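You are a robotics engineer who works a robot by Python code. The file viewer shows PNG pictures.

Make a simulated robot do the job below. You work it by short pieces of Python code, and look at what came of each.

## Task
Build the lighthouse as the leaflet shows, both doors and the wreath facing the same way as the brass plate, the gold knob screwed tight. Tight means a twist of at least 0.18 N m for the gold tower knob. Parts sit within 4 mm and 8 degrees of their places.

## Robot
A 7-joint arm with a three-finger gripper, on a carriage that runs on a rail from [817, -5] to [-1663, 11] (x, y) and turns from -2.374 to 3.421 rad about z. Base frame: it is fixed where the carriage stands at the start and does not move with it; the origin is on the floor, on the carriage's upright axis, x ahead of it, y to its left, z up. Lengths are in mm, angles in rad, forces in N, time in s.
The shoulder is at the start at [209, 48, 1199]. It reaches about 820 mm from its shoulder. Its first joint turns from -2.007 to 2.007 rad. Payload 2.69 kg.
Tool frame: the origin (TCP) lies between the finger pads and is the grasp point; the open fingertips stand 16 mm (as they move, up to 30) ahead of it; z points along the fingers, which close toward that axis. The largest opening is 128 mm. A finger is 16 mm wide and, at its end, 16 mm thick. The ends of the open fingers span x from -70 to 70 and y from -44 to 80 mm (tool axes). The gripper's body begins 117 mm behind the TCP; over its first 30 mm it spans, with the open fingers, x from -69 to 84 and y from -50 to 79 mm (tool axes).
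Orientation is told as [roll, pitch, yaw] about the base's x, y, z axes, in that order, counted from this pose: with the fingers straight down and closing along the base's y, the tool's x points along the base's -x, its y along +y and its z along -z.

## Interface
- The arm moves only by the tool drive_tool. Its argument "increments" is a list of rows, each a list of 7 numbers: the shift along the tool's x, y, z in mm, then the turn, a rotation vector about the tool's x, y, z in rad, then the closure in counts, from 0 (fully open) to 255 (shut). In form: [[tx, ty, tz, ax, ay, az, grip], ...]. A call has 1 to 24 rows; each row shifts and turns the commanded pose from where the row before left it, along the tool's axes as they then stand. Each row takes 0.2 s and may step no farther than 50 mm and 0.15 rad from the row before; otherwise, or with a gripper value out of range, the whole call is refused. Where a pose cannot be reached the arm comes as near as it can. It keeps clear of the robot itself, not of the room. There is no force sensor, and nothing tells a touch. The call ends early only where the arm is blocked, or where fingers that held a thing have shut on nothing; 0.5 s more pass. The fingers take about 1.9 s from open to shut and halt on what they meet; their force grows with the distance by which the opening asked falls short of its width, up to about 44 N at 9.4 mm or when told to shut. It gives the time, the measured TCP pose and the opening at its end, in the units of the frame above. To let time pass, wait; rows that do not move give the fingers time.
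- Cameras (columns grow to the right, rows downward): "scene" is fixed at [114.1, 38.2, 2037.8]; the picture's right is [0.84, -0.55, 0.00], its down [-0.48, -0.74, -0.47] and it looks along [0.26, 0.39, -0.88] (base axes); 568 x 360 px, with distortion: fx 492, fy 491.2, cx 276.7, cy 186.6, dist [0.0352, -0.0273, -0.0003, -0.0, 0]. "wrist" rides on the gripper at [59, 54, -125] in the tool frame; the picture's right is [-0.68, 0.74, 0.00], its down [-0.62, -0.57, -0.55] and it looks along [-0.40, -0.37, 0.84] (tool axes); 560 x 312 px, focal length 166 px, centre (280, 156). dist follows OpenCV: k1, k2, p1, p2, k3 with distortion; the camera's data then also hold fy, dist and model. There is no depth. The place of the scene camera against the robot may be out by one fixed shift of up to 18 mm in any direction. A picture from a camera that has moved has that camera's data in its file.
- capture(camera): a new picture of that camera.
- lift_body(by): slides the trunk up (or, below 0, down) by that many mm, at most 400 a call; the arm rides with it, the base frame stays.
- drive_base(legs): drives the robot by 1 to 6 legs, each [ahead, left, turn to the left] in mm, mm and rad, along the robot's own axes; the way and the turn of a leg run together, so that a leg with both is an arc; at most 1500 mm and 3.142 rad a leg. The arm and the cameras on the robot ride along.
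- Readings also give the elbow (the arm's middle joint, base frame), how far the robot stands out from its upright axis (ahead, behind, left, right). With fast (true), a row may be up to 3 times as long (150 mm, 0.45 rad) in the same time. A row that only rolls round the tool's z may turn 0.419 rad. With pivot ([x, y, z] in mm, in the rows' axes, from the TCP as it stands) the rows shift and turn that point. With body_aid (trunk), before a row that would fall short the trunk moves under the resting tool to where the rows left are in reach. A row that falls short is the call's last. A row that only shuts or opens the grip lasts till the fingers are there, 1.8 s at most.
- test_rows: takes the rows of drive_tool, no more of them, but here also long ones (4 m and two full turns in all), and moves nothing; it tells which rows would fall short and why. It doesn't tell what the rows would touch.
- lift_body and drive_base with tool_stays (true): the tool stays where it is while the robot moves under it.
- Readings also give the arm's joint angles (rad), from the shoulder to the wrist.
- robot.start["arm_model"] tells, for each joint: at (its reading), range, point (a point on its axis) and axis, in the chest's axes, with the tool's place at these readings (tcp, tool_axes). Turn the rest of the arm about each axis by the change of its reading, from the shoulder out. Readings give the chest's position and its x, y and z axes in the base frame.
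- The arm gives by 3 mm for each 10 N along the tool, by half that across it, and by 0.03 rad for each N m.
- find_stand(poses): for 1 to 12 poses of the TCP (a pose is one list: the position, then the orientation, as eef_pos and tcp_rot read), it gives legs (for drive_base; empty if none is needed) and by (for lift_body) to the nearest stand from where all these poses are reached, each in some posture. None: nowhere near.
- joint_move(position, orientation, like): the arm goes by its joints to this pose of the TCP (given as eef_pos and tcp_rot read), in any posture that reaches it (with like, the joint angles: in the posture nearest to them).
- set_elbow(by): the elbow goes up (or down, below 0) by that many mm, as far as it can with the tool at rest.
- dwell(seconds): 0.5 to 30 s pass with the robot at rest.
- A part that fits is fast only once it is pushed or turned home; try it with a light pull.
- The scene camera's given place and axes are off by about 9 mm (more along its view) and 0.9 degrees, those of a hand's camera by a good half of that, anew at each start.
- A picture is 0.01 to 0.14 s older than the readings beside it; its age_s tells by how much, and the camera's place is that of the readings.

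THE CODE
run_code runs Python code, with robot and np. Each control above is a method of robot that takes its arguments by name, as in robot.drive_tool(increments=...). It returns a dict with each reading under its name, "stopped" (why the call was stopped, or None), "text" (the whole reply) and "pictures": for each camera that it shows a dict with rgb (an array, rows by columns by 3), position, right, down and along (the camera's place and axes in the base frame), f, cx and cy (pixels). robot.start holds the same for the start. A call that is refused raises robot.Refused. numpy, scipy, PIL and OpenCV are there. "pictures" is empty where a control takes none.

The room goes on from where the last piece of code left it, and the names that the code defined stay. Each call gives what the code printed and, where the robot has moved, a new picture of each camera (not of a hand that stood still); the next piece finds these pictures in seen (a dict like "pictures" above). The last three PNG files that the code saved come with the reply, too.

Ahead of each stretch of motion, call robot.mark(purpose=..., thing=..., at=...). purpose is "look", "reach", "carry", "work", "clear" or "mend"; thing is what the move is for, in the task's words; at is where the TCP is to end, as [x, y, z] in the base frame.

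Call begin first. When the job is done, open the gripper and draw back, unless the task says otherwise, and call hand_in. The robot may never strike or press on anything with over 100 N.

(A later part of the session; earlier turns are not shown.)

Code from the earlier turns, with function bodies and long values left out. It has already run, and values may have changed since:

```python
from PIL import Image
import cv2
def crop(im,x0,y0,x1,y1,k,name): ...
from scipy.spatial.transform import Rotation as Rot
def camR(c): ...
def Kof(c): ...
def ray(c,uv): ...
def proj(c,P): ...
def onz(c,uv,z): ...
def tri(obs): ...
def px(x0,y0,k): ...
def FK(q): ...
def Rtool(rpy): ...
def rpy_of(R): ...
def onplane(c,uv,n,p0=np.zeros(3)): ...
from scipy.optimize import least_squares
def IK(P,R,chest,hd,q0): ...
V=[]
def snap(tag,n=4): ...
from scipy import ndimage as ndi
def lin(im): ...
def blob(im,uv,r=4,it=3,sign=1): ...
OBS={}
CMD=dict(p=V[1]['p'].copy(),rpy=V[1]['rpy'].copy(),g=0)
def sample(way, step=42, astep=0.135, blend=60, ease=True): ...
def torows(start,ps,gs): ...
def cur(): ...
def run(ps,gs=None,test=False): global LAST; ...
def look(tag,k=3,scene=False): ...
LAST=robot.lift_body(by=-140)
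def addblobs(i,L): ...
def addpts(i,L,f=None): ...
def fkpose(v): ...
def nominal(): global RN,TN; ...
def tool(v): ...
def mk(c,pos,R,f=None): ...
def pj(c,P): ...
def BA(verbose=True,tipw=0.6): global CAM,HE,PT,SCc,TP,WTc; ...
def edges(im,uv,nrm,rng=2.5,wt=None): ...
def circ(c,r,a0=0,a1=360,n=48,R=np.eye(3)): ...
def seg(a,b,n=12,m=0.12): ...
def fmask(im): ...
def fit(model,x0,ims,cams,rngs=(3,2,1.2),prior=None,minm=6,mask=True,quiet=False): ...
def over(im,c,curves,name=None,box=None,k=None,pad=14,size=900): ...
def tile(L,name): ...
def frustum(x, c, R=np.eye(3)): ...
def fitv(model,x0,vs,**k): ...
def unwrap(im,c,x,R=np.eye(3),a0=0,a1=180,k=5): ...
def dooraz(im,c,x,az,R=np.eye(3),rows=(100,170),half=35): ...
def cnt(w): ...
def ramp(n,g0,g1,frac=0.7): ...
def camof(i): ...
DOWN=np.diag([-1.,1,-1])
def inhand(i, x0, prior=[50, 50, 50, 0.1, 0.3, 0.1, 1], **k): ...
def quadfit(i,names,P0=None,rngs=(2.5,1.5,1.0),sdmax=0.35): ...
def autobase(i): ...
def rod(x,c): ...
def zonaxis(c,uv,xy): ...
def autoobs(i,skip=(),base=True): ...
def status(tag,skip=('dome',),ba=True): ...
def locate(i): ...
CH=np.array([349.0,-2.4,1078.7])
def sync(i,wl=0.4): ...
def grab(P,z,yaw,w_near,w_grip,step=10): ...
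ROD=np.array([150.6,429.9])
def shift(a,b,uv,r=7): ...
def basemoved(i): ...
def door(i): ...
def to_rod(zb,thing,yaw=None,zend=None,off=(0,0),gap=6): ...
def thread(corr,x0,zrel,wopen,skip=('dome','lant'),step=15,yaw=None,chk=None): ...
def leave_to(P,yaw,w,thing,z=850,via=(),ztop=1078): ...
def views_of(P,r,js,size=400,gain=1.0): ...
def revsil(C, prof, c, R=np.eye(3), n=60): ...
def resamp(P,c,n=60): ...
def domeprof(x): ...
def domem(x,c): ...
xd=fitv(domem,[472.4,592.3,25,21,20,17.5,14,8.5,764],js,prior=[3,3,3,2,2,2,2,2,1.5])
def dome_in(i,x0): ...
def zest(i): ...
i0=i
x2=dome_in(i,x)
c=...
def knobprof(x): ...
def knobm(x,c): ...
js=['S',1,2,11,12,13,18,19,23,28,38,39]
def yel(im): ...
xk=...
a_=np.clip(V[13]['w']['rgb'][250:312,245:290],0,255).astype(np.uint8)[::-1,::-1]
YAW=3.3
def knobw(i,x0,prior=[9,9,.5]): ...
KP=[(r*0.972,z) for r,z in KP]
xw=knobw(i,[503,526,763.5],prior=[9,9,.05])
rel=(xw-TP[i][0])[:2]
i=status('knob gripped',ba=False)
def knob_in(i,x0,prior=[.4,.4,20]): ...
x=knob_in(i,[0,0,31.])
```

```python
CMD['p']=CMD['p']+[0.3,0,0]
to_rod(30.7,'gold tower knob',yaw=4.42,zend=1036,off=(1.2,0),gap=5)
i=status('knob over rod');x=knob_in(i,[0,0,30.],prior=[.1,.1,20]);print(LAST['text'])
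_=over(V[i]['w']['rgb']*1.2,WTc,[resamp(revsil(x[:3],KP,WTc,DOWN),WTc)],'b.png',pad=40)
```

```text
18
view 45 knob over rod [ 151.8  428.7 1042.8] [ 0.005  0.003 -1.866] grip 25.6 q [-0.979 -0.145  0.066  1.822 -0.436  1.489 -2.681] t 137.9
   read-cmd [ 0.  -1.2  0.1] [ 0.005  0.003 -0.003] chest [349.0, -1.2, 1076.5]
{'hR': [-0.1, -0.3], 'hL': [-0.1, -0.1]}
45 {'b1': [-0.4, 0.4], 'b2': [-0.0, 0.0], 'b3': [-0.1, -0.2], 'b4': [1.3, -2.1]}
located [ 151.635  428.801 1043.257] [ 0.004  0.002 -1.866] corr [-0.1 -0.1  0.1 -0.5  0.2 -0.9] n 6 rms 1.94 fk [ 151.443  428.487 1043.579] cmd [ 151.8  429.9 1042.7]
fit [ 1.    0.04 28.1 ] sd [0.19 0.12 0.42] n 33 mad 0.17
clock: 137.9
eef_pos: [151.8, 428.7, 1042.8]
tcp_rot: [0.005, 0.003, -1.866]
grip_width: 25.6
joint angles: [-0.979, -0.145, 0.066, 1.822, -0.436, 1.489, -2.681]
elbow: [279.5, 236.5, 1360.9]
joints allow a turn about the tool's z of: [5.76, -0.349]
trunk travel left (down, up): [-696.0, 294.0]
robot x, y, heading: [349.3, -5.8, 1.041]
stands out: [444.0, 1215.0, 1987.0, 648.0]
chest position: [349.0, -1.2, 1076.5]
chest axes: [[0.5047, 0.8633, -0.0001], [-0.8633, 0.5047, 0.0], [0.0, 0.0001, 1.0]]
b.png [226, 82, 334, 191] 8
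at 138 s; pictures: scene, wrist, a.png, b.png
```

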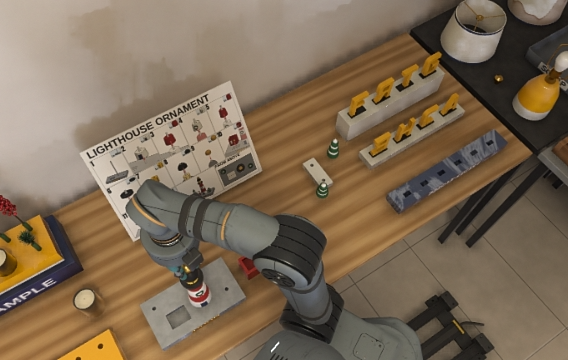

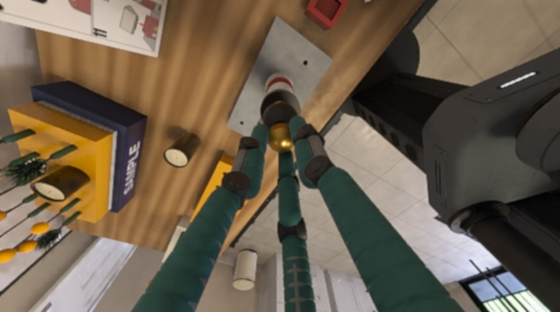

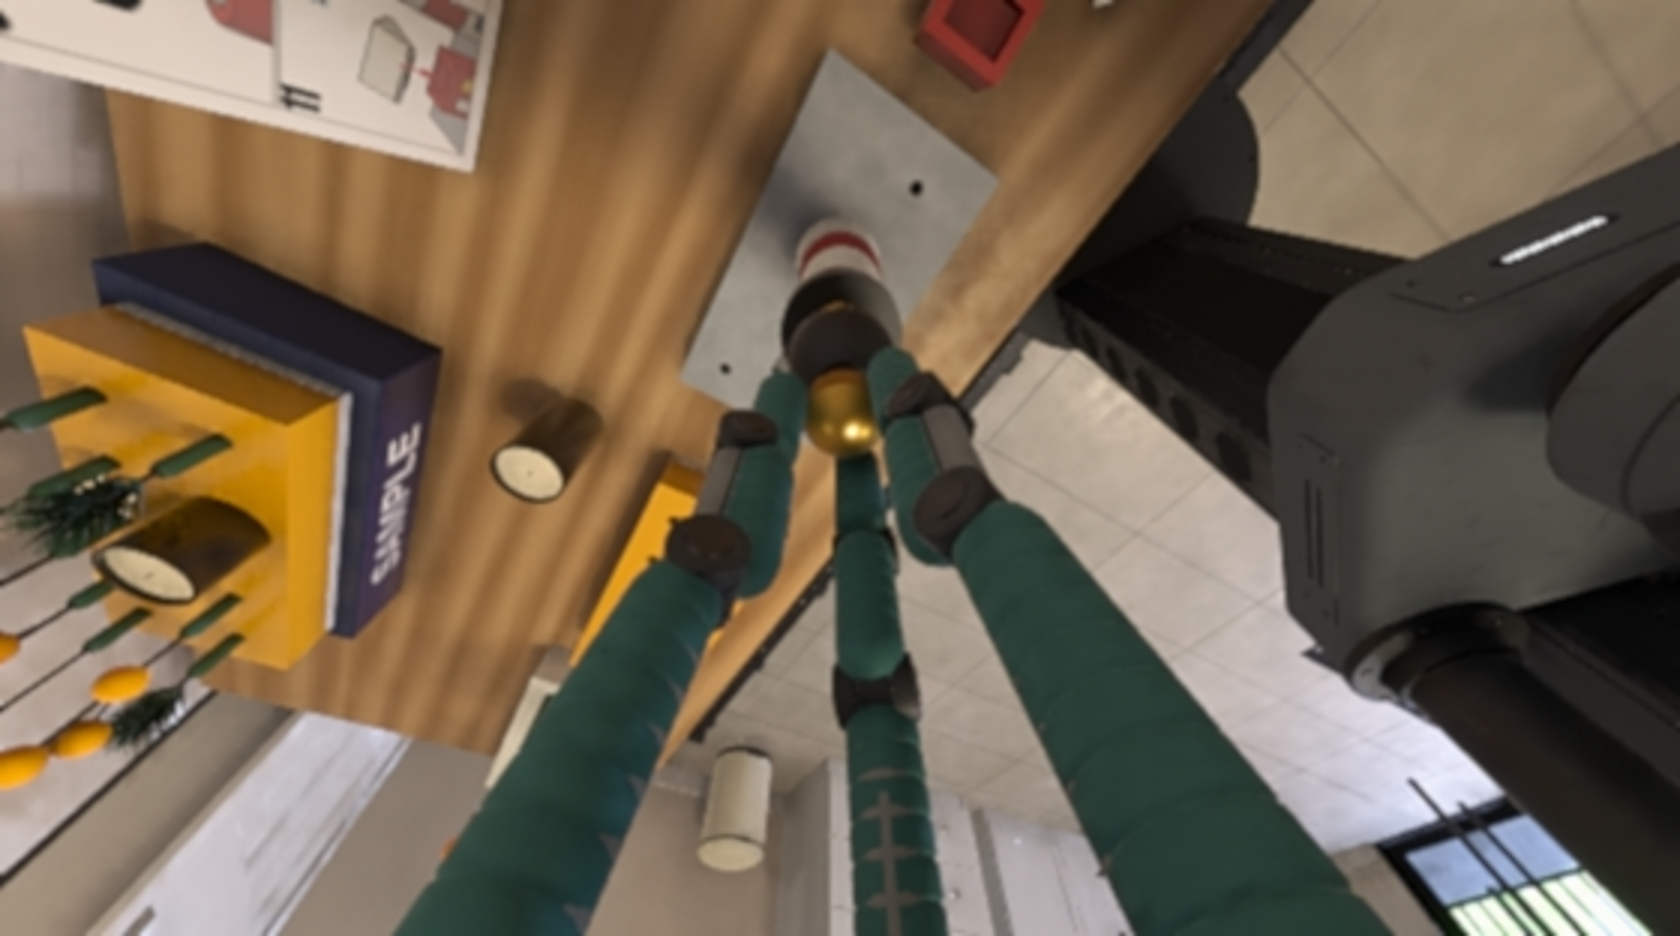

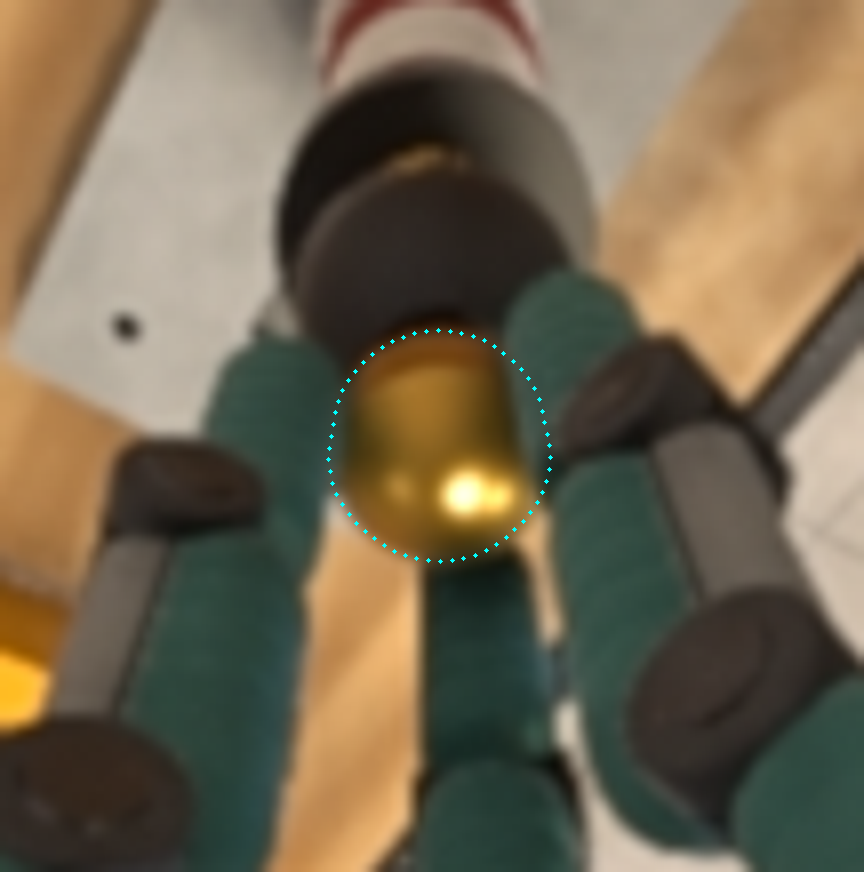

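```python
del OBS[45,'b4'];locate(45)
p,R=TP[45];kb=p+R@[0.45,-0.4,30.3];print('knob bottom',kb)
corr=np.array([150.7,430.0])-kb[:2];print(corr)
c=cur()+[*corr,0,-0.002,-0.001,0]
run([c+[0,0,-z,0,0,0] for z in (1,2.5,4.5,6.5,8,9)])
i=status('knob on thread',skip=('b4','p1','p2','p3','p4'));x=knob_in(i,[0,0,30.],prior=[.1,.1,20]);print(zest(i)-zest(45))
_=over(V[i]['w']['rgb']*1.2,WTc,[resamp(revsil(x[:3],KP,WTc,DOWN),WTc)],'a.png',pad=40)
```

```text
located [ 151.651  428.736 1043.066] [ 0.004  0.002 -1.866] corr [-0.1 -0.2 -0.1 -0.4 -0.1 -0.3] n 5 rms 0.58 fk [ 151.443  428.487 1043.579] cmd [ 151.8  429.9 1042.7]
knob bottom [ 151.536  429.299 1012.766]
[-0.836  0.701]
view 46 knob on thread [ 151.1  428.7 1035. ] [ 0.002 -0.006 -1.862] grip 25.6 q [-0.974 -0.147  0.084  1.838 -0.415  1.456 -2.683] t 139.2
   read-cmd [ 0.136 -1.901  1.3  ] [ 0.004 -0.005  0.001] chest [350.6, -2.7, 1078.5]
{'hR': [-0.9, 0.5], 'hL': [-0.6, 0.4]}
46 {'b1': [-0.6, 0.3], 'b2': [-0.9, 1.1], 'b3': [-1.1, 0.6], 'b4': [-1.0, 0.4]}
located [ 151.199  429.233 1035.152] [ 0.004 -0.008 -1.86 ] corr [ 1.2 -0.6  0.2 -0.8 -1.6  0.2] n 5 rms 0.84 fk [ 150.265  429.236 1034.696] cmd [ 150.964  430.601 1033.7  ]
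fit [ 0.95  0.05 28.15] sd [0.2  0.14 0.43] n 31 mad 0.14
-8.170834585813736
a.png [226, 82, 334, 191] 8
at 139 s; pictures: scene, wrist, a.png
```

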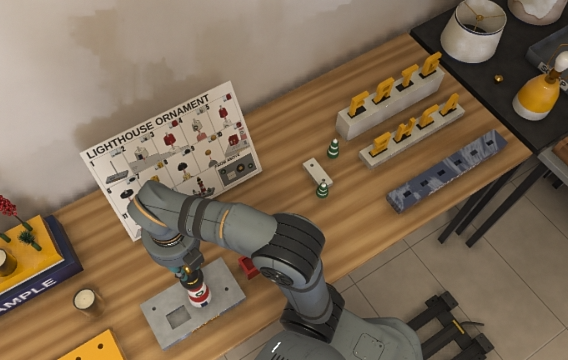

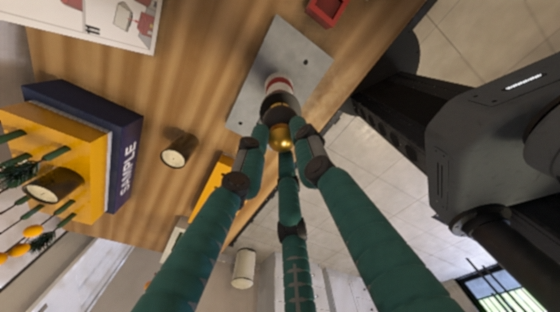

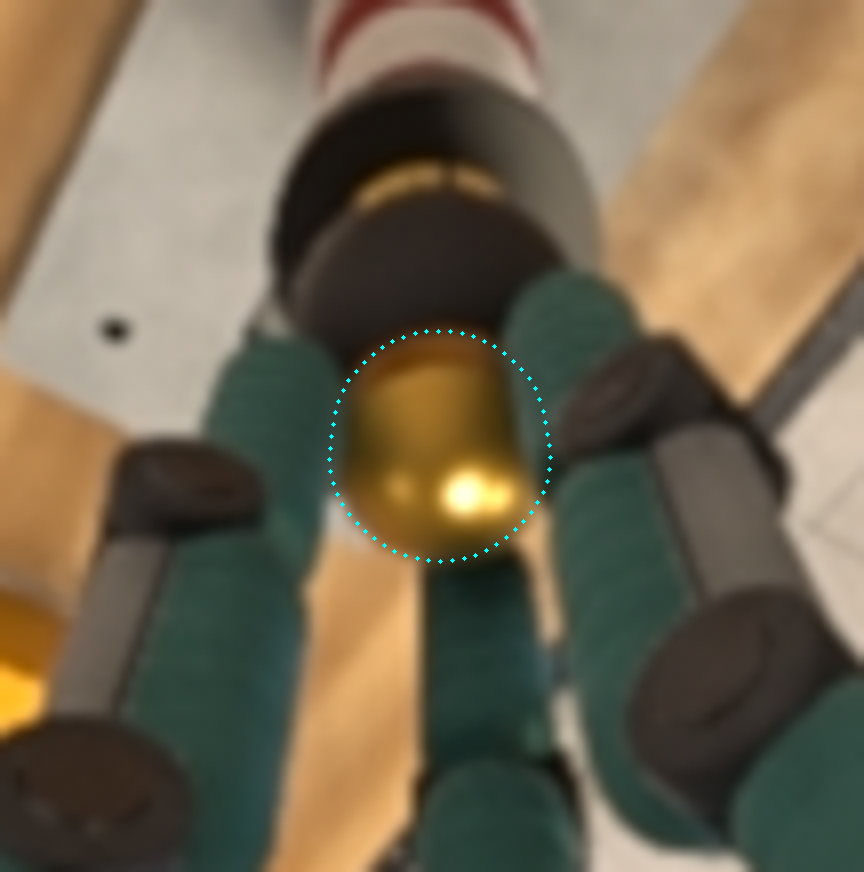

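```python
def rows_tool(rows):
    global LAST
    LAST=robot.drive_tool(increments=[[*map(float,r[:6]),int(round(r[6]))] for r in rows])
    p=CMD['p'].copy();R=Rtool(CMD['rpy']);yaw=CMD['rpy'][2]
    for r in rows: p=p+R@np.array(r[:3],float);R=R@Rot.from_rotvec(r[3:6]).as_matrix();yaw-=r[5]
    e=rpy_of(R);e[2]=yaw+(e[2]-yaw+np.pi)%(2*np.pi)-np.pi;CMD['p']=p;CMD['rpy']=e;CMD['g']=rows[-1][6]
    if LAST['stopped']: print('STOPPED',LAST['text'])
def roll(total,g,mx=0.41,head=(0.25,),tail=(0.25,0.12)):
    sg=np.sign(total);rest=abs(total)-sum(head)-sum(tail);n=int(np.ceil(rest/mx))
    return [[0,0,0,0,0,sg*a_,g] for a_ in [*head,*[rest/n]*n,*tail]]
robot.mark(purpose='work',thing='gold tower knob',at=[150.7,430,1032])
g=CMD['g']
rows_tool([[0,0,0.6,0,0,a_,g] for a_ in (0.06,0.12,0.148)]+roll(5.15,g,mx=0.38))
i=status('turn 1',skip=('p1','p2','p3','p4'));x=knob_in(i,[0,0,30.],prior=[.1,.1,20]);print(zest(i),LAST['text'])
_=over(V[i]['w']['rgb']*1.2,WTc,[resamp(revsil(x[:3],KP,WTc,DOWN),WTc)],'b.png',pad=40);basemoved(i)
```

```text
view 47 turn 1 [ 152.2  428.5 1033. ] [-0.004  0.001 -1.056] grip 25.6 q [-1.703  0.92   0.223  1.655 -0.435  1.503  2.443] t 143.2
   read-cmd [ 1.24 -2.1   1.1 ] [-0.002  0.     0.002] chest [350.7, -2.8, 1078.4]
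{'hR': [-0.8, 0.8], 'hL': [-0.4, -0.1]}
47 {'b1': [-0.2, -0.3], 'b2': [-0.6, 1.4], 'b3': [-1.0, 0.7], 'b4': [-0.8, -0.2], 'p1': [-0.5, -0.1], 'p2': [-0.4, 0.4], 'p3': [-0.4, 0.1], 'p4': [-0.8, 0.0]}
located [ 151.887  429.034 1033.588] [-0.002  0.    -1.048] corr [ 1.   0.5  0.5  0.8 -1.   7.5] n 6 rms 1.3 fk [ 150.858  429.505 1033.969] cmd [ 150.96  430.6  1031.9 ]
fit [ 0.77  0.03 28.15] sd [0.21 0.12 0.39] n 33 mad 0.17
1033.5261567159064 clock: 143.2
eef_pos: [152.2, 428.5, 1033.0]
tcp_rot: [-0.004, 0.001, -1.056]
grip_width: 25.6
joint angles: [-1.703, 0.92, 0.223, 1.655, -0.435, 1.503, 2.443]
elbow: [206.7, 204.5, 1349.9]
joints allow a turn about the tool's z of: [0.524, -5.934]
trunk travel left (down, up): [-696.0, 294.0]
robot x, y, heading: [349.3, -5.8, 1.041]
stands out: [444.0, 1215.0, 1987.0, 648.0]
chest position: [350.7, -2.8, 1078.4]
chest axes: [[0.5047, 0.8633, 0.0002], [-0.8633, 0.5047, 0.0008], [0.0006, -0.0006, 1.0]]
b.png [226, 83, 334, 191] 8
{'b1': [-0.1, -0.21], 'b4': [0.01, 0.01], 'p4': [-0.04, -0.06]}
at 143 s; pictures: scene, wrist, a.png, b.png
```

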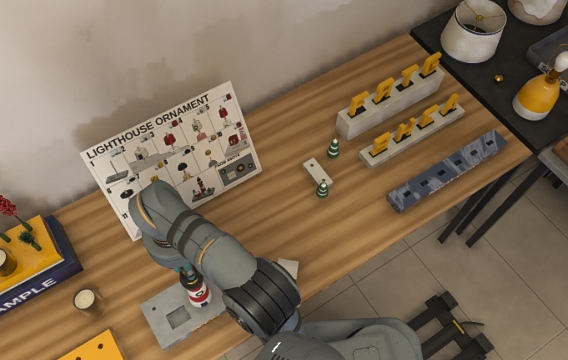

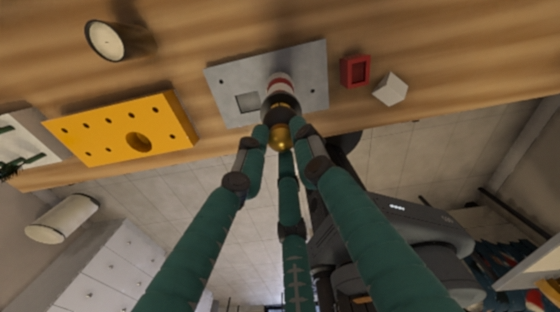

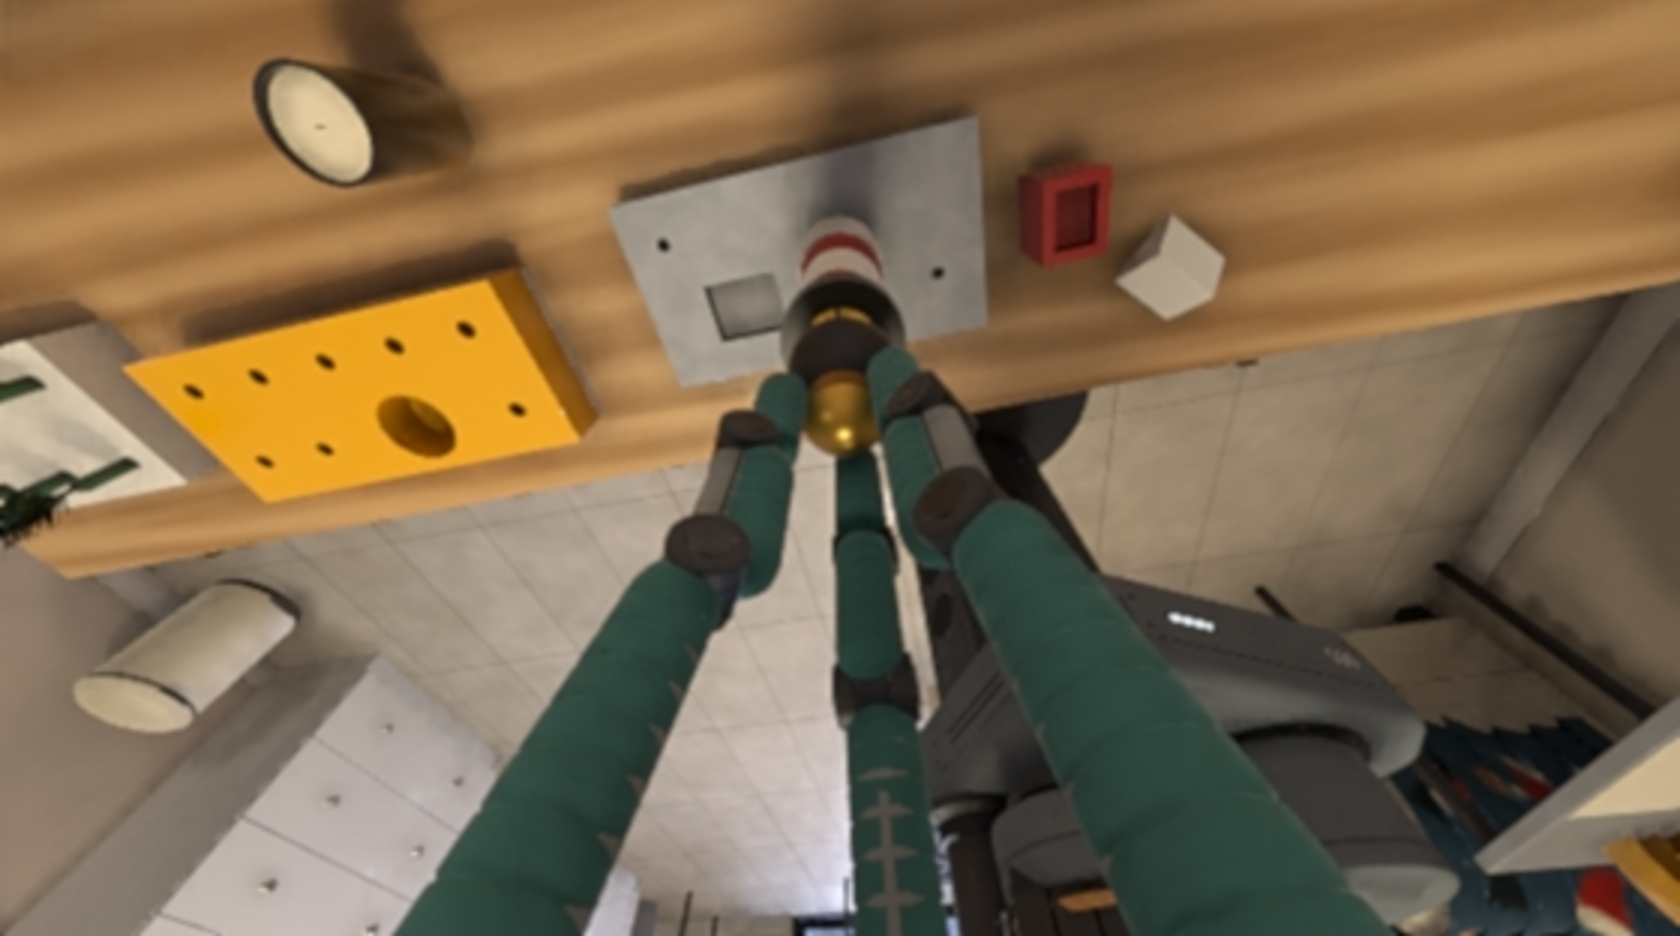

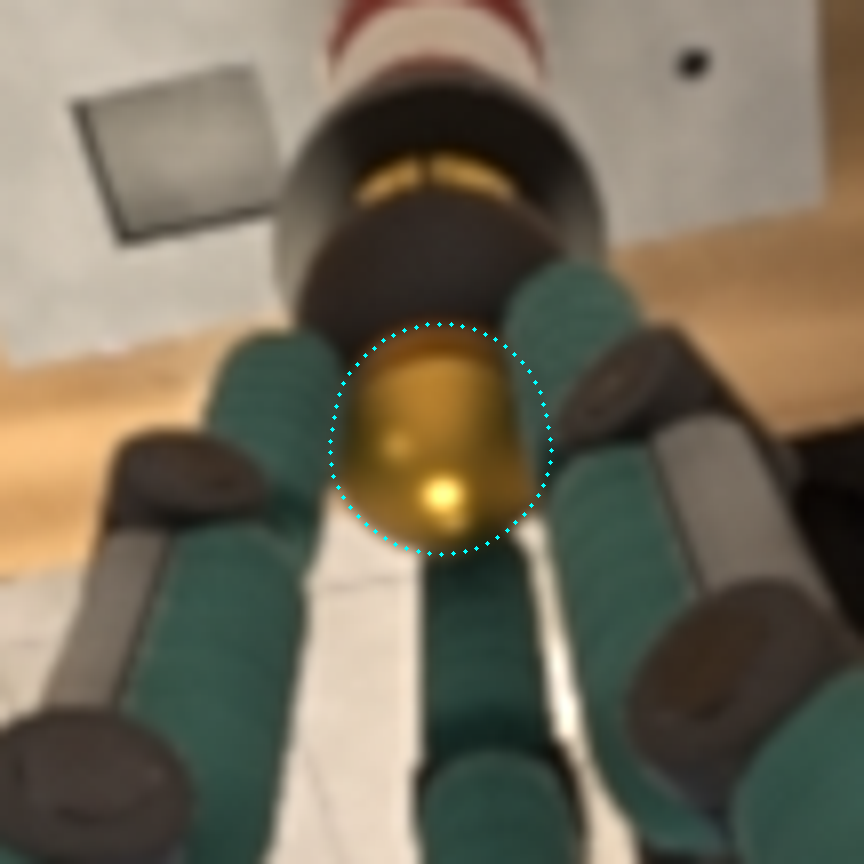

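```python
def relpose(i,j):
    A=V[i]['w']['rgb'];B=V[j]['w']['rgb'];c=CAM[i]
    M=ndi.binary_dilation(fmask(A)|fmask(B),iterations=14);M[60:,215:350]=True;M[:9]=M[-9:]=True;M[:,:9]=M[:,-9:]=True
    pts=cv2.goodFeaturesToTrack(A.mean(2).astype(np.float32),150,0.01,7,mask=(~M).astype(np.uint8),blockSize=5)[:,0]
    P=[];U=[]
    for u in pts:
        if ray(c,u)[2]>-0.3: continue
        X=onz(c,u,785)
        if not(275<X[1]<660): continue
        d=shift(A,B,u,5)
        if np.abs(d).max()<6: P.append(X);U.append(u+d)
    P=np.array(P);U=np.array(U);p0,R0_=TP[i]
    def f(d):
        R=Rot.from_rotvec(d[3:]/1000).as_matrix()@R0_;p=p0+d[:3]
        return (pj(mk(WTc,p+R@WTc['position'],R@np.array([WTc['right'],WTc['down'],WTc['along']]).T),P)-U).ravel()
    r=least_squares(f,np.zeros(6),loss='cauchy',f_scale=0.1)
    print('relpose mm,mrad',r.x.round(2),'n',len(P),'mad',np.median(np.abs(r.fun)).round(3),'=> twist Nm',round(-r.x[5]/30,3),'dq',V[j]['q']-V[i]['q']);return r.x
rows_tool([[0,0,0,0,0,0,cnt(40)]])
j=status('turn 1 open',skip=('p1','p2','p3','p4'));relpose(i,j)
x=knob_in(j,[0.5,0,28.],prior=[2,2,20])
_=over(V[j]['w']['rgb']*1.2,WTc,[resamp(revsil(x[:3],KP,WTc,DOWN),WTc)],'a.png',pad=40)
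```

```text
view 48 turn 1 open [ 150.4  428.9 1031.9] [-0.004  0.001 -1.056] grip 39.9 q [-1.705  0.92   0.225  1.655 -0.433  1.497  2.447] t 143.9
   read-cmd [-0.56 -1.7  -0.  ] [-0.002  0.     0.002] chest [350.1, -2.3, 1078.4]
{'hR': [-0.6, -0.3], 'hL': [-0.7, -0.2]}
48 {'b1': [-0.7, -0.3], 'b2': [-0.9, -0.4], 'p1': [-0.7, -0.3], 'p2': [-0.2, -0.2], 'p3': [-0.9, -0.1], 'p4': [-0.6, -0.3]}
located [ 150.517  430.071 1032.29 ] [-0.002 -0.002 -1.055] corr [ 0.8 -0.5  0.1 -0.8 -1.2 -0.2] n 4 rms 0.63 fk [ 149.866  430.257 1033.308] cmd [ 150.96  430.6  1031.9 ]
relpose mm,mrad [-0.85  0.36 -0.5   1.92 -3.48 -3.67] n 75 mad 0.231 => twist Nm 0.122 dq [-0.002  0.     0.002  0.     0.002 -0.006  0.004]
fit [ 0.66  2.   24.  ] sd [0.27 0.26 0.67] n 56 mad 0.19
a.png [228, 83, 336, 193] 8
at 144 s; pictures: scene, wrist, a.png
```

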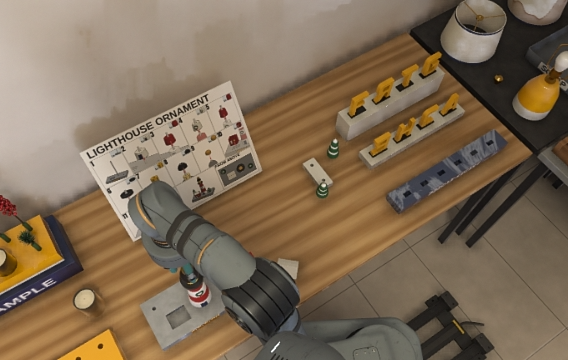

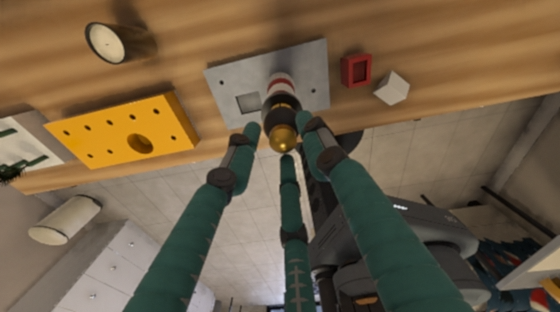

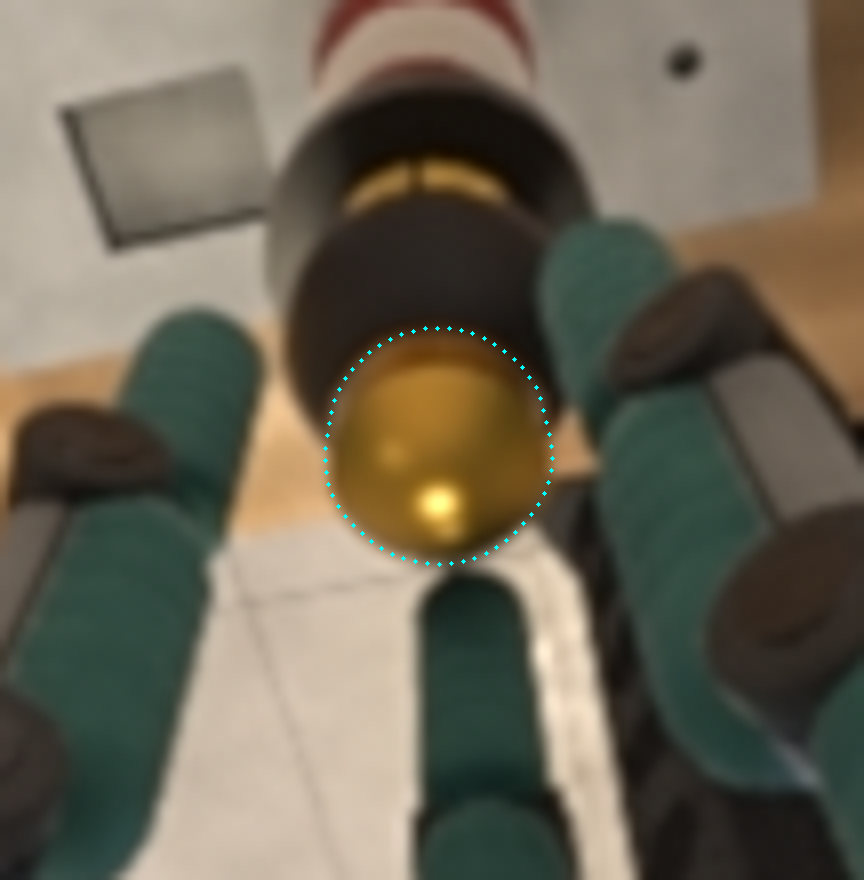

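```python
def stroke(back,fwd,dz0,press,wg,mx=0.36,dxy=(0,0)):
    go=CMD['g'];g=cnt(wg)
    Rn=Rtool(CMD['rpy'])@Rot.from_rotvec([0,0,-back]).as_matrix();d=Rn.T@np.array([*dxy,-dz0])
    rows_tool(roll(-back,go,tail=(0.25,))+[[*d,0,0,0,cnt(32)],[0,0,0,0,0,0,g]])
    a_=status('regrip',skip=('p1','p2','p3','p4','b4'))
    rows_tool([[0,0,press/3,0,0,t,g] for t in (0.06,0.12,0.148)]+roll(fwd-0.328,g,mx=mx))
    b_=status('stroke end',skip=('p1','p2','p3','p4'));print('z',zest(a_),zest(b_));basemoved(b_)
    return a_,b_
a2,b2=stroke(5.45,5.45,1.0,1.5,19.5)
rows_tool([[0,0,0,0,0,0,cnt(40)]])
j=status('turn 2 open',skip=('p1','p2','p3','p4'));relpose(b2,j)
def knobz(j):
    x=fit(lambda x,c:[resamp(revsil(x[:3],[(r*x[3],z) for r,z in KP],c),c)],[150.7,430,1002,1.0],[CAM[j]['rgb']],[CAM[j]],prior=[.3,.3,20,.02],minm=3,quiet=True)
    d=fit(lambda x,c:[circ([x[0],x[1],978],20.7,np.degrees(CMD['rpy'][2])+137-70,np.degrees(CMD['rpy'][2])+137+70,40)],[150.7,430],[CAM[j]['rgb']],[CAM[j]],minm=3,quiet=True)
    print(j,'knob',x,'dome',d)
knobz(48);knobz(j)
tile([over(V[k]['w']['rgb']*1.2,WTc,[np.array([[0,0,10.]])],box=[240,65,325,165],k=8) for k in (48,j)],'a.png')
```

```text
view 49 regrip [ 152.4  429.1 1030. ] [ 0.001  0.001 -1.888] grip 25.7 q [-0.92  -0.234  0.082  1.857 -0.408  1.424 -2.606] t 148.1
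   read-cmd [ 1.44 -1.5  -0.9 ] [0.003 0.002 0.003] chest [349.0, -2.3, 1077.8]
{'hR': [-0.5, 0.3], 'hL': [-0.4, 0.3]}
49 {'b1': [-0.5, 0.3], 'b2': [-0.7, 0.6], 'b3': [-0.6, 0.4], 'b4': [-1.4, -0.4]}
located [ 151.45   428.882 1031.592] [ 0.002  0.002 -1.888] corr [ 0.6 -0.4 -0.1 -0.7 -1.2 -0.3] n 5 rms 0.53 fk [ 150.683  428.705 1030.882] cmd [ 150.96  430.6  1030.9 ]
view 50 stroke end [ 151.1  429.3 1029.8] [-0.001  0.    -1.063] grip 25.7 q [-1.635  0.829  0.195  1.71  -0.422  1.466  2.487] t 152.3
   read-cmd [ 0.144 -1.3    0.4  ] [ 0.001 -0.001 -0.005] chest [351.6, -2.8, 1078.4]
{'hL': [-1.1, 0.0]}
50 {'b1': [-1.0, -0.2], 'b2': [-1.1, 1.7], 'b3': [-1.6, 1.0], 'b4': [-1.4, -0.1], 'p1': [-1.3, 0.2], 'p2': [-1.1, 0.6], 'p3': [-1.1, 0.5], 'p4': [-1.3, 0.2]}
located [ 151.589  428.522 1030.121] [ 0.001  0.001 -1.055] corr [ 1.9  0.3  0.1  0.5 -1.7  6.8] n 5 rms 1.57 fk [ 150.506  429.438 1030.328] cmd [ 150.956  430.6   1029.4  ]
z 1030.901519666974 1030.0869593275636
{'b1': [-0.23, -0.34], 'b4': [-0.04, -0.06], 'p4': [-0.01, -0.02]}
view 51 turn 2 open [ 150.6  430.7 1030.3] [ 0.    -0.002 -1.056] grip 39.9 q [-1.634  0.824  0.199  1.705 -0.422  1.468  2.482] t 152.9
   read-cmd [-0.356  0.1    0.9  ] [ 0.002 -0.003  0.002] chest [351.2, -2.5, 1078.5]
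{'hR': [-0.3, 0.3], 'hL': [-0.2, 0.5]}
51 {'b1': [-0.1, 0.5], 'b2': [-0.5, 0.4], 'b3': [-0.3, 0.3], 'b4': [-0.1, 0.4], 'p1': [-0.3, 0.4], 'p2': [0.0, 0.7], 'p3': [-0.0, 0.4], 'p4': [-0.2, 0.4]}
located [ 150.132  431.339 1030.55 ] [-0.002 -0.001 -1.056] corr [ 0.4  0.5  0.   0.7 -0.8 -0.9] n 6 rms 0.42 fk [ 148.875  430.108 1030.197] cmd [ 150.956  430.6   1029.4  ]
relpose mm,mrad [-0.21  0.08 -0.13  0.47 -0.63 -0.65] n 81 mad 0.173 => twist Nm 0.022 dq [ 0.001 -0.005  0.004 -0.005  0.     0.002 -0.005]
48 knob [ 151.592  429.974 1005.236    1.026] dome [152.379 429.754]
51 knob [ 152.084  429.998 1003.977    1.034] dome [152.662 429.9  ]
at 153 s; pictures: scene, wrist, a.png
```

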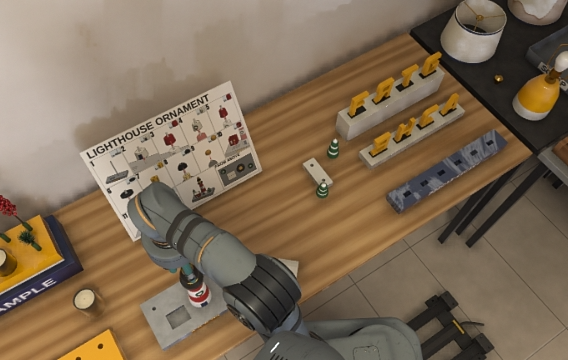

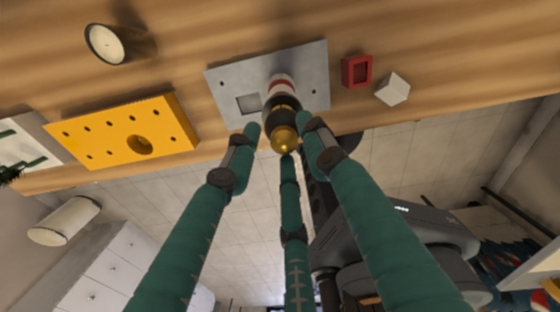

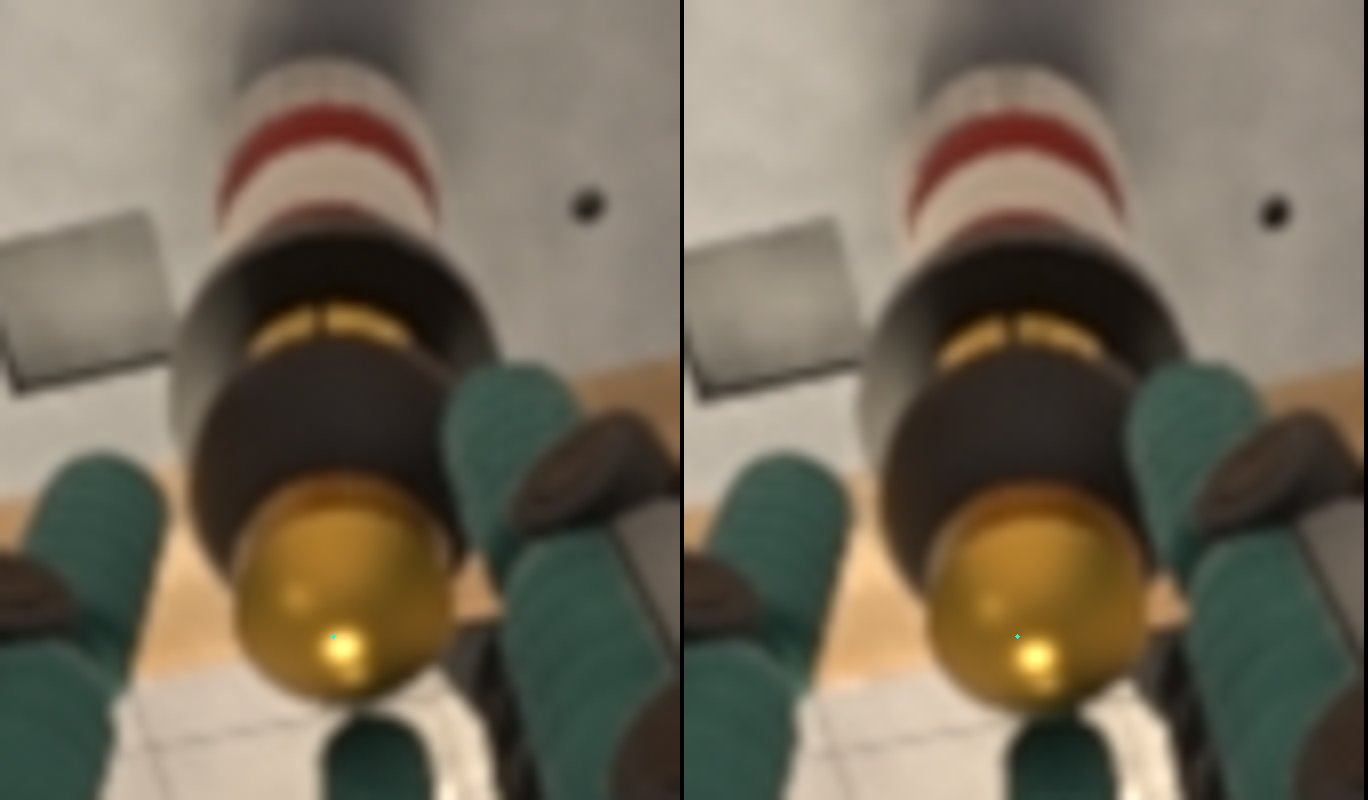

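```python
a3,b3=stroke(5.6,5.7,-0.3,1.3,19.5)
rows_tool([[0,0,0,0,0,0,cnt(40)]])
j=status('turn 3 open',skip=('p1','p2','p3','p4'));relpose(b3,j);knobz(j)
tile([over(V[k]['w']['rgb']*1.2,WTc,[np.array([[0,0,10.]])],box=[240,65,325,165],k=8) for k in (51,j)],'a.png')
```

```text
view 52 regrip [ 150.   430.  1029.4] [ 0.004 -0.003 -1.744] grip 25.7 q [-0.904 -0.258  0.093  1.852 -0.408  1.424 -2.742] t 157.5
   read-cmd [-0.956 -0.6   -0.3  ] [ 0.006 -0.002 -0.003] chest [351.5, -2.6, 1078.9]
{'hR': [-0.3, 0.2], 'hL': [-0.1, 0.3]}
52 {'b1': [-0.1, 0.3], 'b2': [-0.3, 0.7], 'b3': [-0.1, 0.5], 'b4': [-1.5, -0.5]}
located [ 151.571  428.854 1029.782] [ 0.004 -0.003 -1.743] corr [ 0.4  0.1  0.   0.1 -0.8 -0.5] n 5 rms 0.46 fk [ 150.479  429.187 1028.847] cmd [ 150.956  430.6   1029.7  ]
view 53 stroke end [ 151.9  429.2 1028.6] [ 0.005 -0.001 -1.16 ] grip 25.7 q [-1.651  0.845  0.204  1.707 -0.426  1.463  2.587] t 161.9
   read-cmd [ 0.946 -1.399  0.2  ] [ 0.007 -0.002 -0.002] chest [351.6, -2.6, 1078.5]
{'hR': [-0.8, 1.3], 'hL': [-0.4, 0.1]}
53 {'b1': [-0.4, -0.4], 'b2': [-0.3, 1.9], 'b3': [-1.1, 1.3], 'b4': [-1.1, -0.1], 'p1': [-0.7, -0.1], 'p2': [-0.6, 0.7], 'p4': [-0.8, 0.2]}
located [ 152.13   429.041 1028.317] [ 0.002 -0.001 -1.15 ] corr [ 1.2  0.8  0.3  1.2 -1.1 10.3] n 6 rms 1.65 fk [ 150.376  428.702 1028.119] cmd [ 150.954  430.599 1028.4  ]
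z 1029.3868915556347 1028.3424994203547
{'b1': [-0.07, -0.12], 'b4': [-0.0, -0.01], 'p4': [-0.03, -0.07]}
view 54 turn 3 open [ 149.5  431.  1028.7] [ 0.005 -0.001 -1.162] grip 39.8 q [-1.649  0.84   0.206  1.698 -0.428  1.47   2.588] t 162.6
   read-cmd [-1.454  0.401  0.3  ] [ 0.007 -0.002 -0.004] chest [351.1, -2.4, 1078.6]
{'hR': [-0.4, -0.0], 'hL': [-0.3, 0.3]}
54 {'b1': [-0.3, 0.2], 'b2': [-0.7, 0.1], 'p1': [-0.4, 0.2], 'p2': [-0.8, 0.4], 'p3': [1.4, -0.5], 'p4': [-0.2, 0.2]}
located [ 149.915  430.383 1029.621] [ 0.003 -0.001 -1.161] corr [ 0.5 -0.   0.1 -0.  -0.9 -1.6] n 4 rms 0.5 fk [ 149.07   429.893 1029.553] cmd [ 150.954  430.599 1028.4  ]
relpose mm,mrad [-0.11 -0.    0.02 -0.04 -0.02 -0.05] n 58 mad 0.218 => twist Nm 0.002 dq [ 0.002 -0.005  0.002 -0.009 -0.002  0.007  0.001]
54 knob [ 152.07   429.991 1003.822    1.019] dome [153.813 432.117]
at 163 s; pictures: scene, wrist, a.png
```

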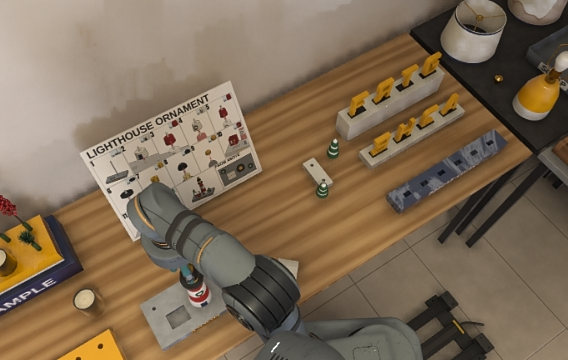

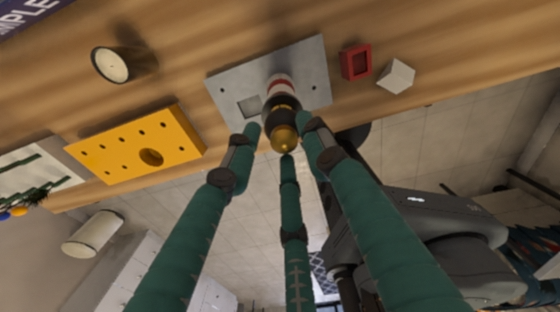

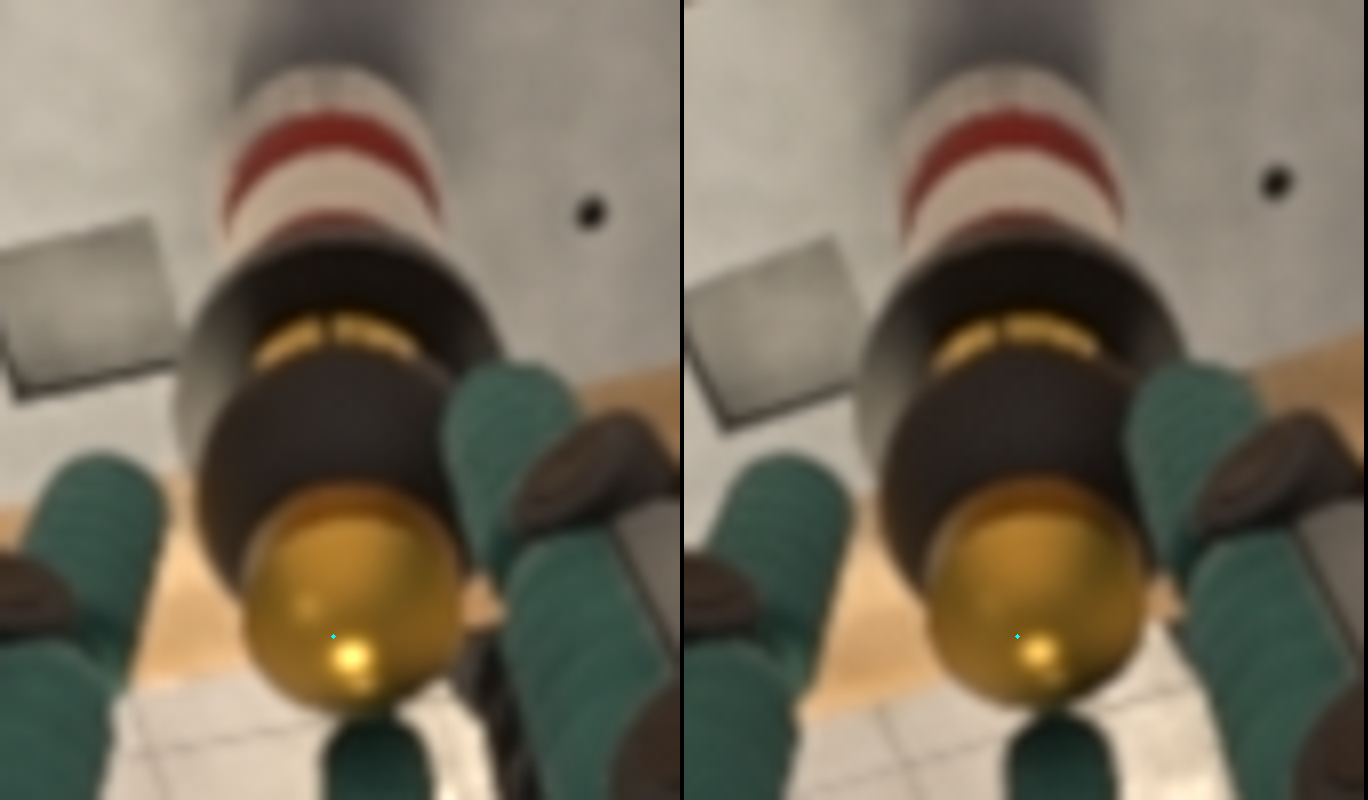

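```python
def shift(a,b,uv,r=7):
    u,v=int(round(uv[0])),int(round(uv[1]));A=a[v-r:v+r+1,u-r:u+r+1].astype(float).mean(2)
    m=8;y0=max(0,v-r-m);x0=max(0,u-r-m);g=ndi.spline_filter(b[y0:v+r+m+1,x0:u+r+m+1].astype(float).mean(2));Y,X=np.mgrid[v-r:v+r+1,u-r:u+r+1]
    def f(d): return (ndi.map_coordinates(g,[Y-y0+d[1],X-x0+d[0]],order=3,prefilter=False,mode='mirror')*d[2]+d[3]+d[4]*(X-u)+d[5]*(Y-v)-A).ravel()
    return least_squares(f,[0,0,1,0,0,0],x_scale='jac').x[:2]
for k in (13,17,28,43,45,46,47,48,49,50,51,52,53,54): print(k,V[k]['tag'],end=' ');basemoved(k)
for p_ in ((47,48),(50,51),(53,54)): relpose(*p_)
```

```text
13 over R1 {'b1': [-0.31, -0.14], 'b4': [0.06, 0.05], 'p4': [0.07, -0.03]}
17 R1 released {'b1': [-0.26, -0.09], 'b4': [0.14, -0.02], 'p4': [0.07, -0.03]}
28 over disc {'b1': [-0.17, -0.14], 'b4': [0.09, 0.06], 'p4': [0.05, 0.0]}
43 over knob {'b1': [-0.24, -0.19], 'b4': [0.1, 0.15], 'p4': [-0.03, 0.02]}
45 knob over rod {'b1': [-0.33, -0.18], 'b4': [0.11, 0.09], 'p4': [-0.03, 0.04]}
46 knob on thread {'b1': [-0.4, -0.21], 'b4': [0.05, -0.13], 'p4': [-0.09, -0.01]}
47 turn 1 {'b1': [-0.48, -0.21], 'b4': [0.04, -0.01], 'p4': [-0.07, -0.04]}
48 turn 1 open {'b1': [-0.5, -0.22], 'b4': [0.06, -0.03], 'p4': [-0.05, -0.05]}
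49 regrip {'b1': [-0.49, -0.2], 'b4': [0.06, -0.01], 'p4': [-0.03, -0.07]}
50 stroke end {'b1': [-0.42, -0.2], 'b4': [-0.01, -0.1], 'p4': [-0.05, -0.06]}
51 turn 2 open {'b1': [-0.43, -0.2], 'b4': [0.03, -0.02], 'p4': [-0.05, -0.05]}
52 regrip {'b1': [-0.42, -0.17], 'b4': [-0.03, -0.04], 'p4': [-0.06, -0.02]}
53 stroke end {'b1': [-0.42, -0.13], 'b4': [-0.04, -0.06], 'p4': [-0.03, -0.05]}
54 turn 3 open {'b1': [-0.5, -0.11], 'b4': [-0.0, 0.0], 'p4': [-0.04, -0.01]}
relpose mm,mrad [ -1.35   0.53  -1.63  -0.92  -0.18 -10.34] n 82 mad 0.088 => twist Nm 0.345 dq [-0.002  0.     0.002  0.     0.002 -0.006  0.004]
relpose mm,mrad [-2.32  1.58  0.37  0.33 -0.96 -5.37] n 86 mad 0.11 => twist Nm 0.179 dq [ 0.001 -0.005  0.004 -0.005  0.     0.002 -0.005]
relpose mm,mrad [ -2.09   1.19   1.35   0.96  -0.6  -14.74] n 60 mad 0.119 => twist Nm 0.491 dq [ 0.002 -0.005  0.002 -0.009 -0.002  0.007  0.001]
at 163 s; pictures: none, as the robot has not moved
```

```python
print([(k,V[k]['w']['age_s']) for k in range(45,55)])
def towerfit(j):
    c=CAM[j];az=np.degrees(np.arctan2(*(c['position'][:2]-ROD)[::-1]))
    def m(x,c):
        return [circ([x[0],x[1],948.2],26.95,az+25,az+95,20),circ([x[0],x[1],948.2],26.95,az-55,az-25,10),
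                circ([x[2],x[3],975.7],20.7,az-28,az+28,16),
                circ([x[4],x[5],x[6]+10.5],13,az+60,az+300,50),circ([x[4],x[5],x[7]],13,az-45,az+45,20),circ([x[4],x[5],x[8]+10.5],13,az-40,az+40,20)]
    x=fit(m,[152,430.5,152,430,151.8,430,1005,1003,1002],[c['rgb']],[c],minm=2,rngs=(1.5,1.2,1),prior=[2,2,2,2,2,.05,9,9,9]);return x,over(c['rgb']*1.3,c,m(x,c),box=[245,85,320,162],k=7)
tile([towerfit(j)[1] for j in (48,51,54)],'a.png')
tile([over(V[k]['sc']*1.3,SCc,[np.array([[150.7,430,z] for z in (1000,1010,1020)])],box=[178,254,208,290],k=14) for k in (43,48,51,54)],'b.png')
for a_,b_ in ((48,51),(51,54)):
    A=V[a_]['w']['rgb'];B=V[b_]['w']['rgb']
    print('lantern/dome edge',shift(A,B,(280,106),7),'knob near edge',shift(A,B,(283,127),7),'knob far',shift(A,B,(283,146),7),'W2/R1',shift(A,B,(280,81),7))
    for z,r_ in ((975.7,20.7),(1005,13),(1020,0),(862,23)):
        az=np.arctan2(*(CAM[a_]['position'][:2]-ROD)[::-1]);X=[151.8+r_*np.cos(az),430+r_*np.sin(az),z];print('  pred static',z,pj(CAM[b_],X)-pj(CAM[a_],X),'per mm',pj(CAM[b_],np.array(X)+[0,0,1])-pj(CAM[b_],X))
```

```text
[(45, 0.131), (46, 0.11), (47, 0.113), (48, 0.127), (49, 0.113), (50, 0.116), (51, 0.13), (52, 0.114), (53, 0.116), (54, 0.131)]
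fit [ 152.14  430.31  151.77  432.04  151.61  430.   1006.29 1007.52  997.05] sd [0.17 0.19 0.57 0.16 0.07 0.05 0.16 0.24 0.23] n 130 mad 0.1
fit [ 152.36  430.31  151.81  429.1   152.18  430.   1005.32 1005.94 1005.48] sd [0.18 0.21 0.45 0.13 0.08 0.05 0.19 0.26 0.22] n 124 mad 0.12
fit [ 152.28  429.77  152.07  431.73  152.07  430.   1004.6  1006.16 1005.84] sd [0.18 0.24 0.51 0.17 0.07 0.05 0.17 0.23 0.21] n 130 mad 0.11
lantern/dome edge [0.914 1.285] knob near edge [1.136 1.182] knob far [1.203 1.171] W2/R1 [0.421 0.976]
  pred static 975.7 [[0.626 1.613]] per mm [[0.016 0.298]]
  pred static 1005 [[0.718 1.893]] per mm [[0.022 0.432]]
  pred static 1020 [[0.752 2.058]] per mm [[0.027 0.558]]
  pred static 862 [[0.394 1.029]] per mm [[0.007 0.122]]
lantern/dome edge [-0.518 -0.06 ] knob near edge [-0.047 -0.583] knob far [ 0.253 -0.961] W2/R1 [-0.252 -0.114]
  pred static 975.7 [[-2.24 -0.48]] per mm [[0.008 0.294]]
  pred static 1005 [[-1.546 -0.585]] per mm [[0.018 0.429]]
  pred static 1020 [[-0.018 -0.59 ]] per mm [[0.031 0.557]]
  pred static 862 [[-1.864 -0.114]] per mm [[0.003 0.12 ]]
at 163 s; pictures: a.png, b.png
```

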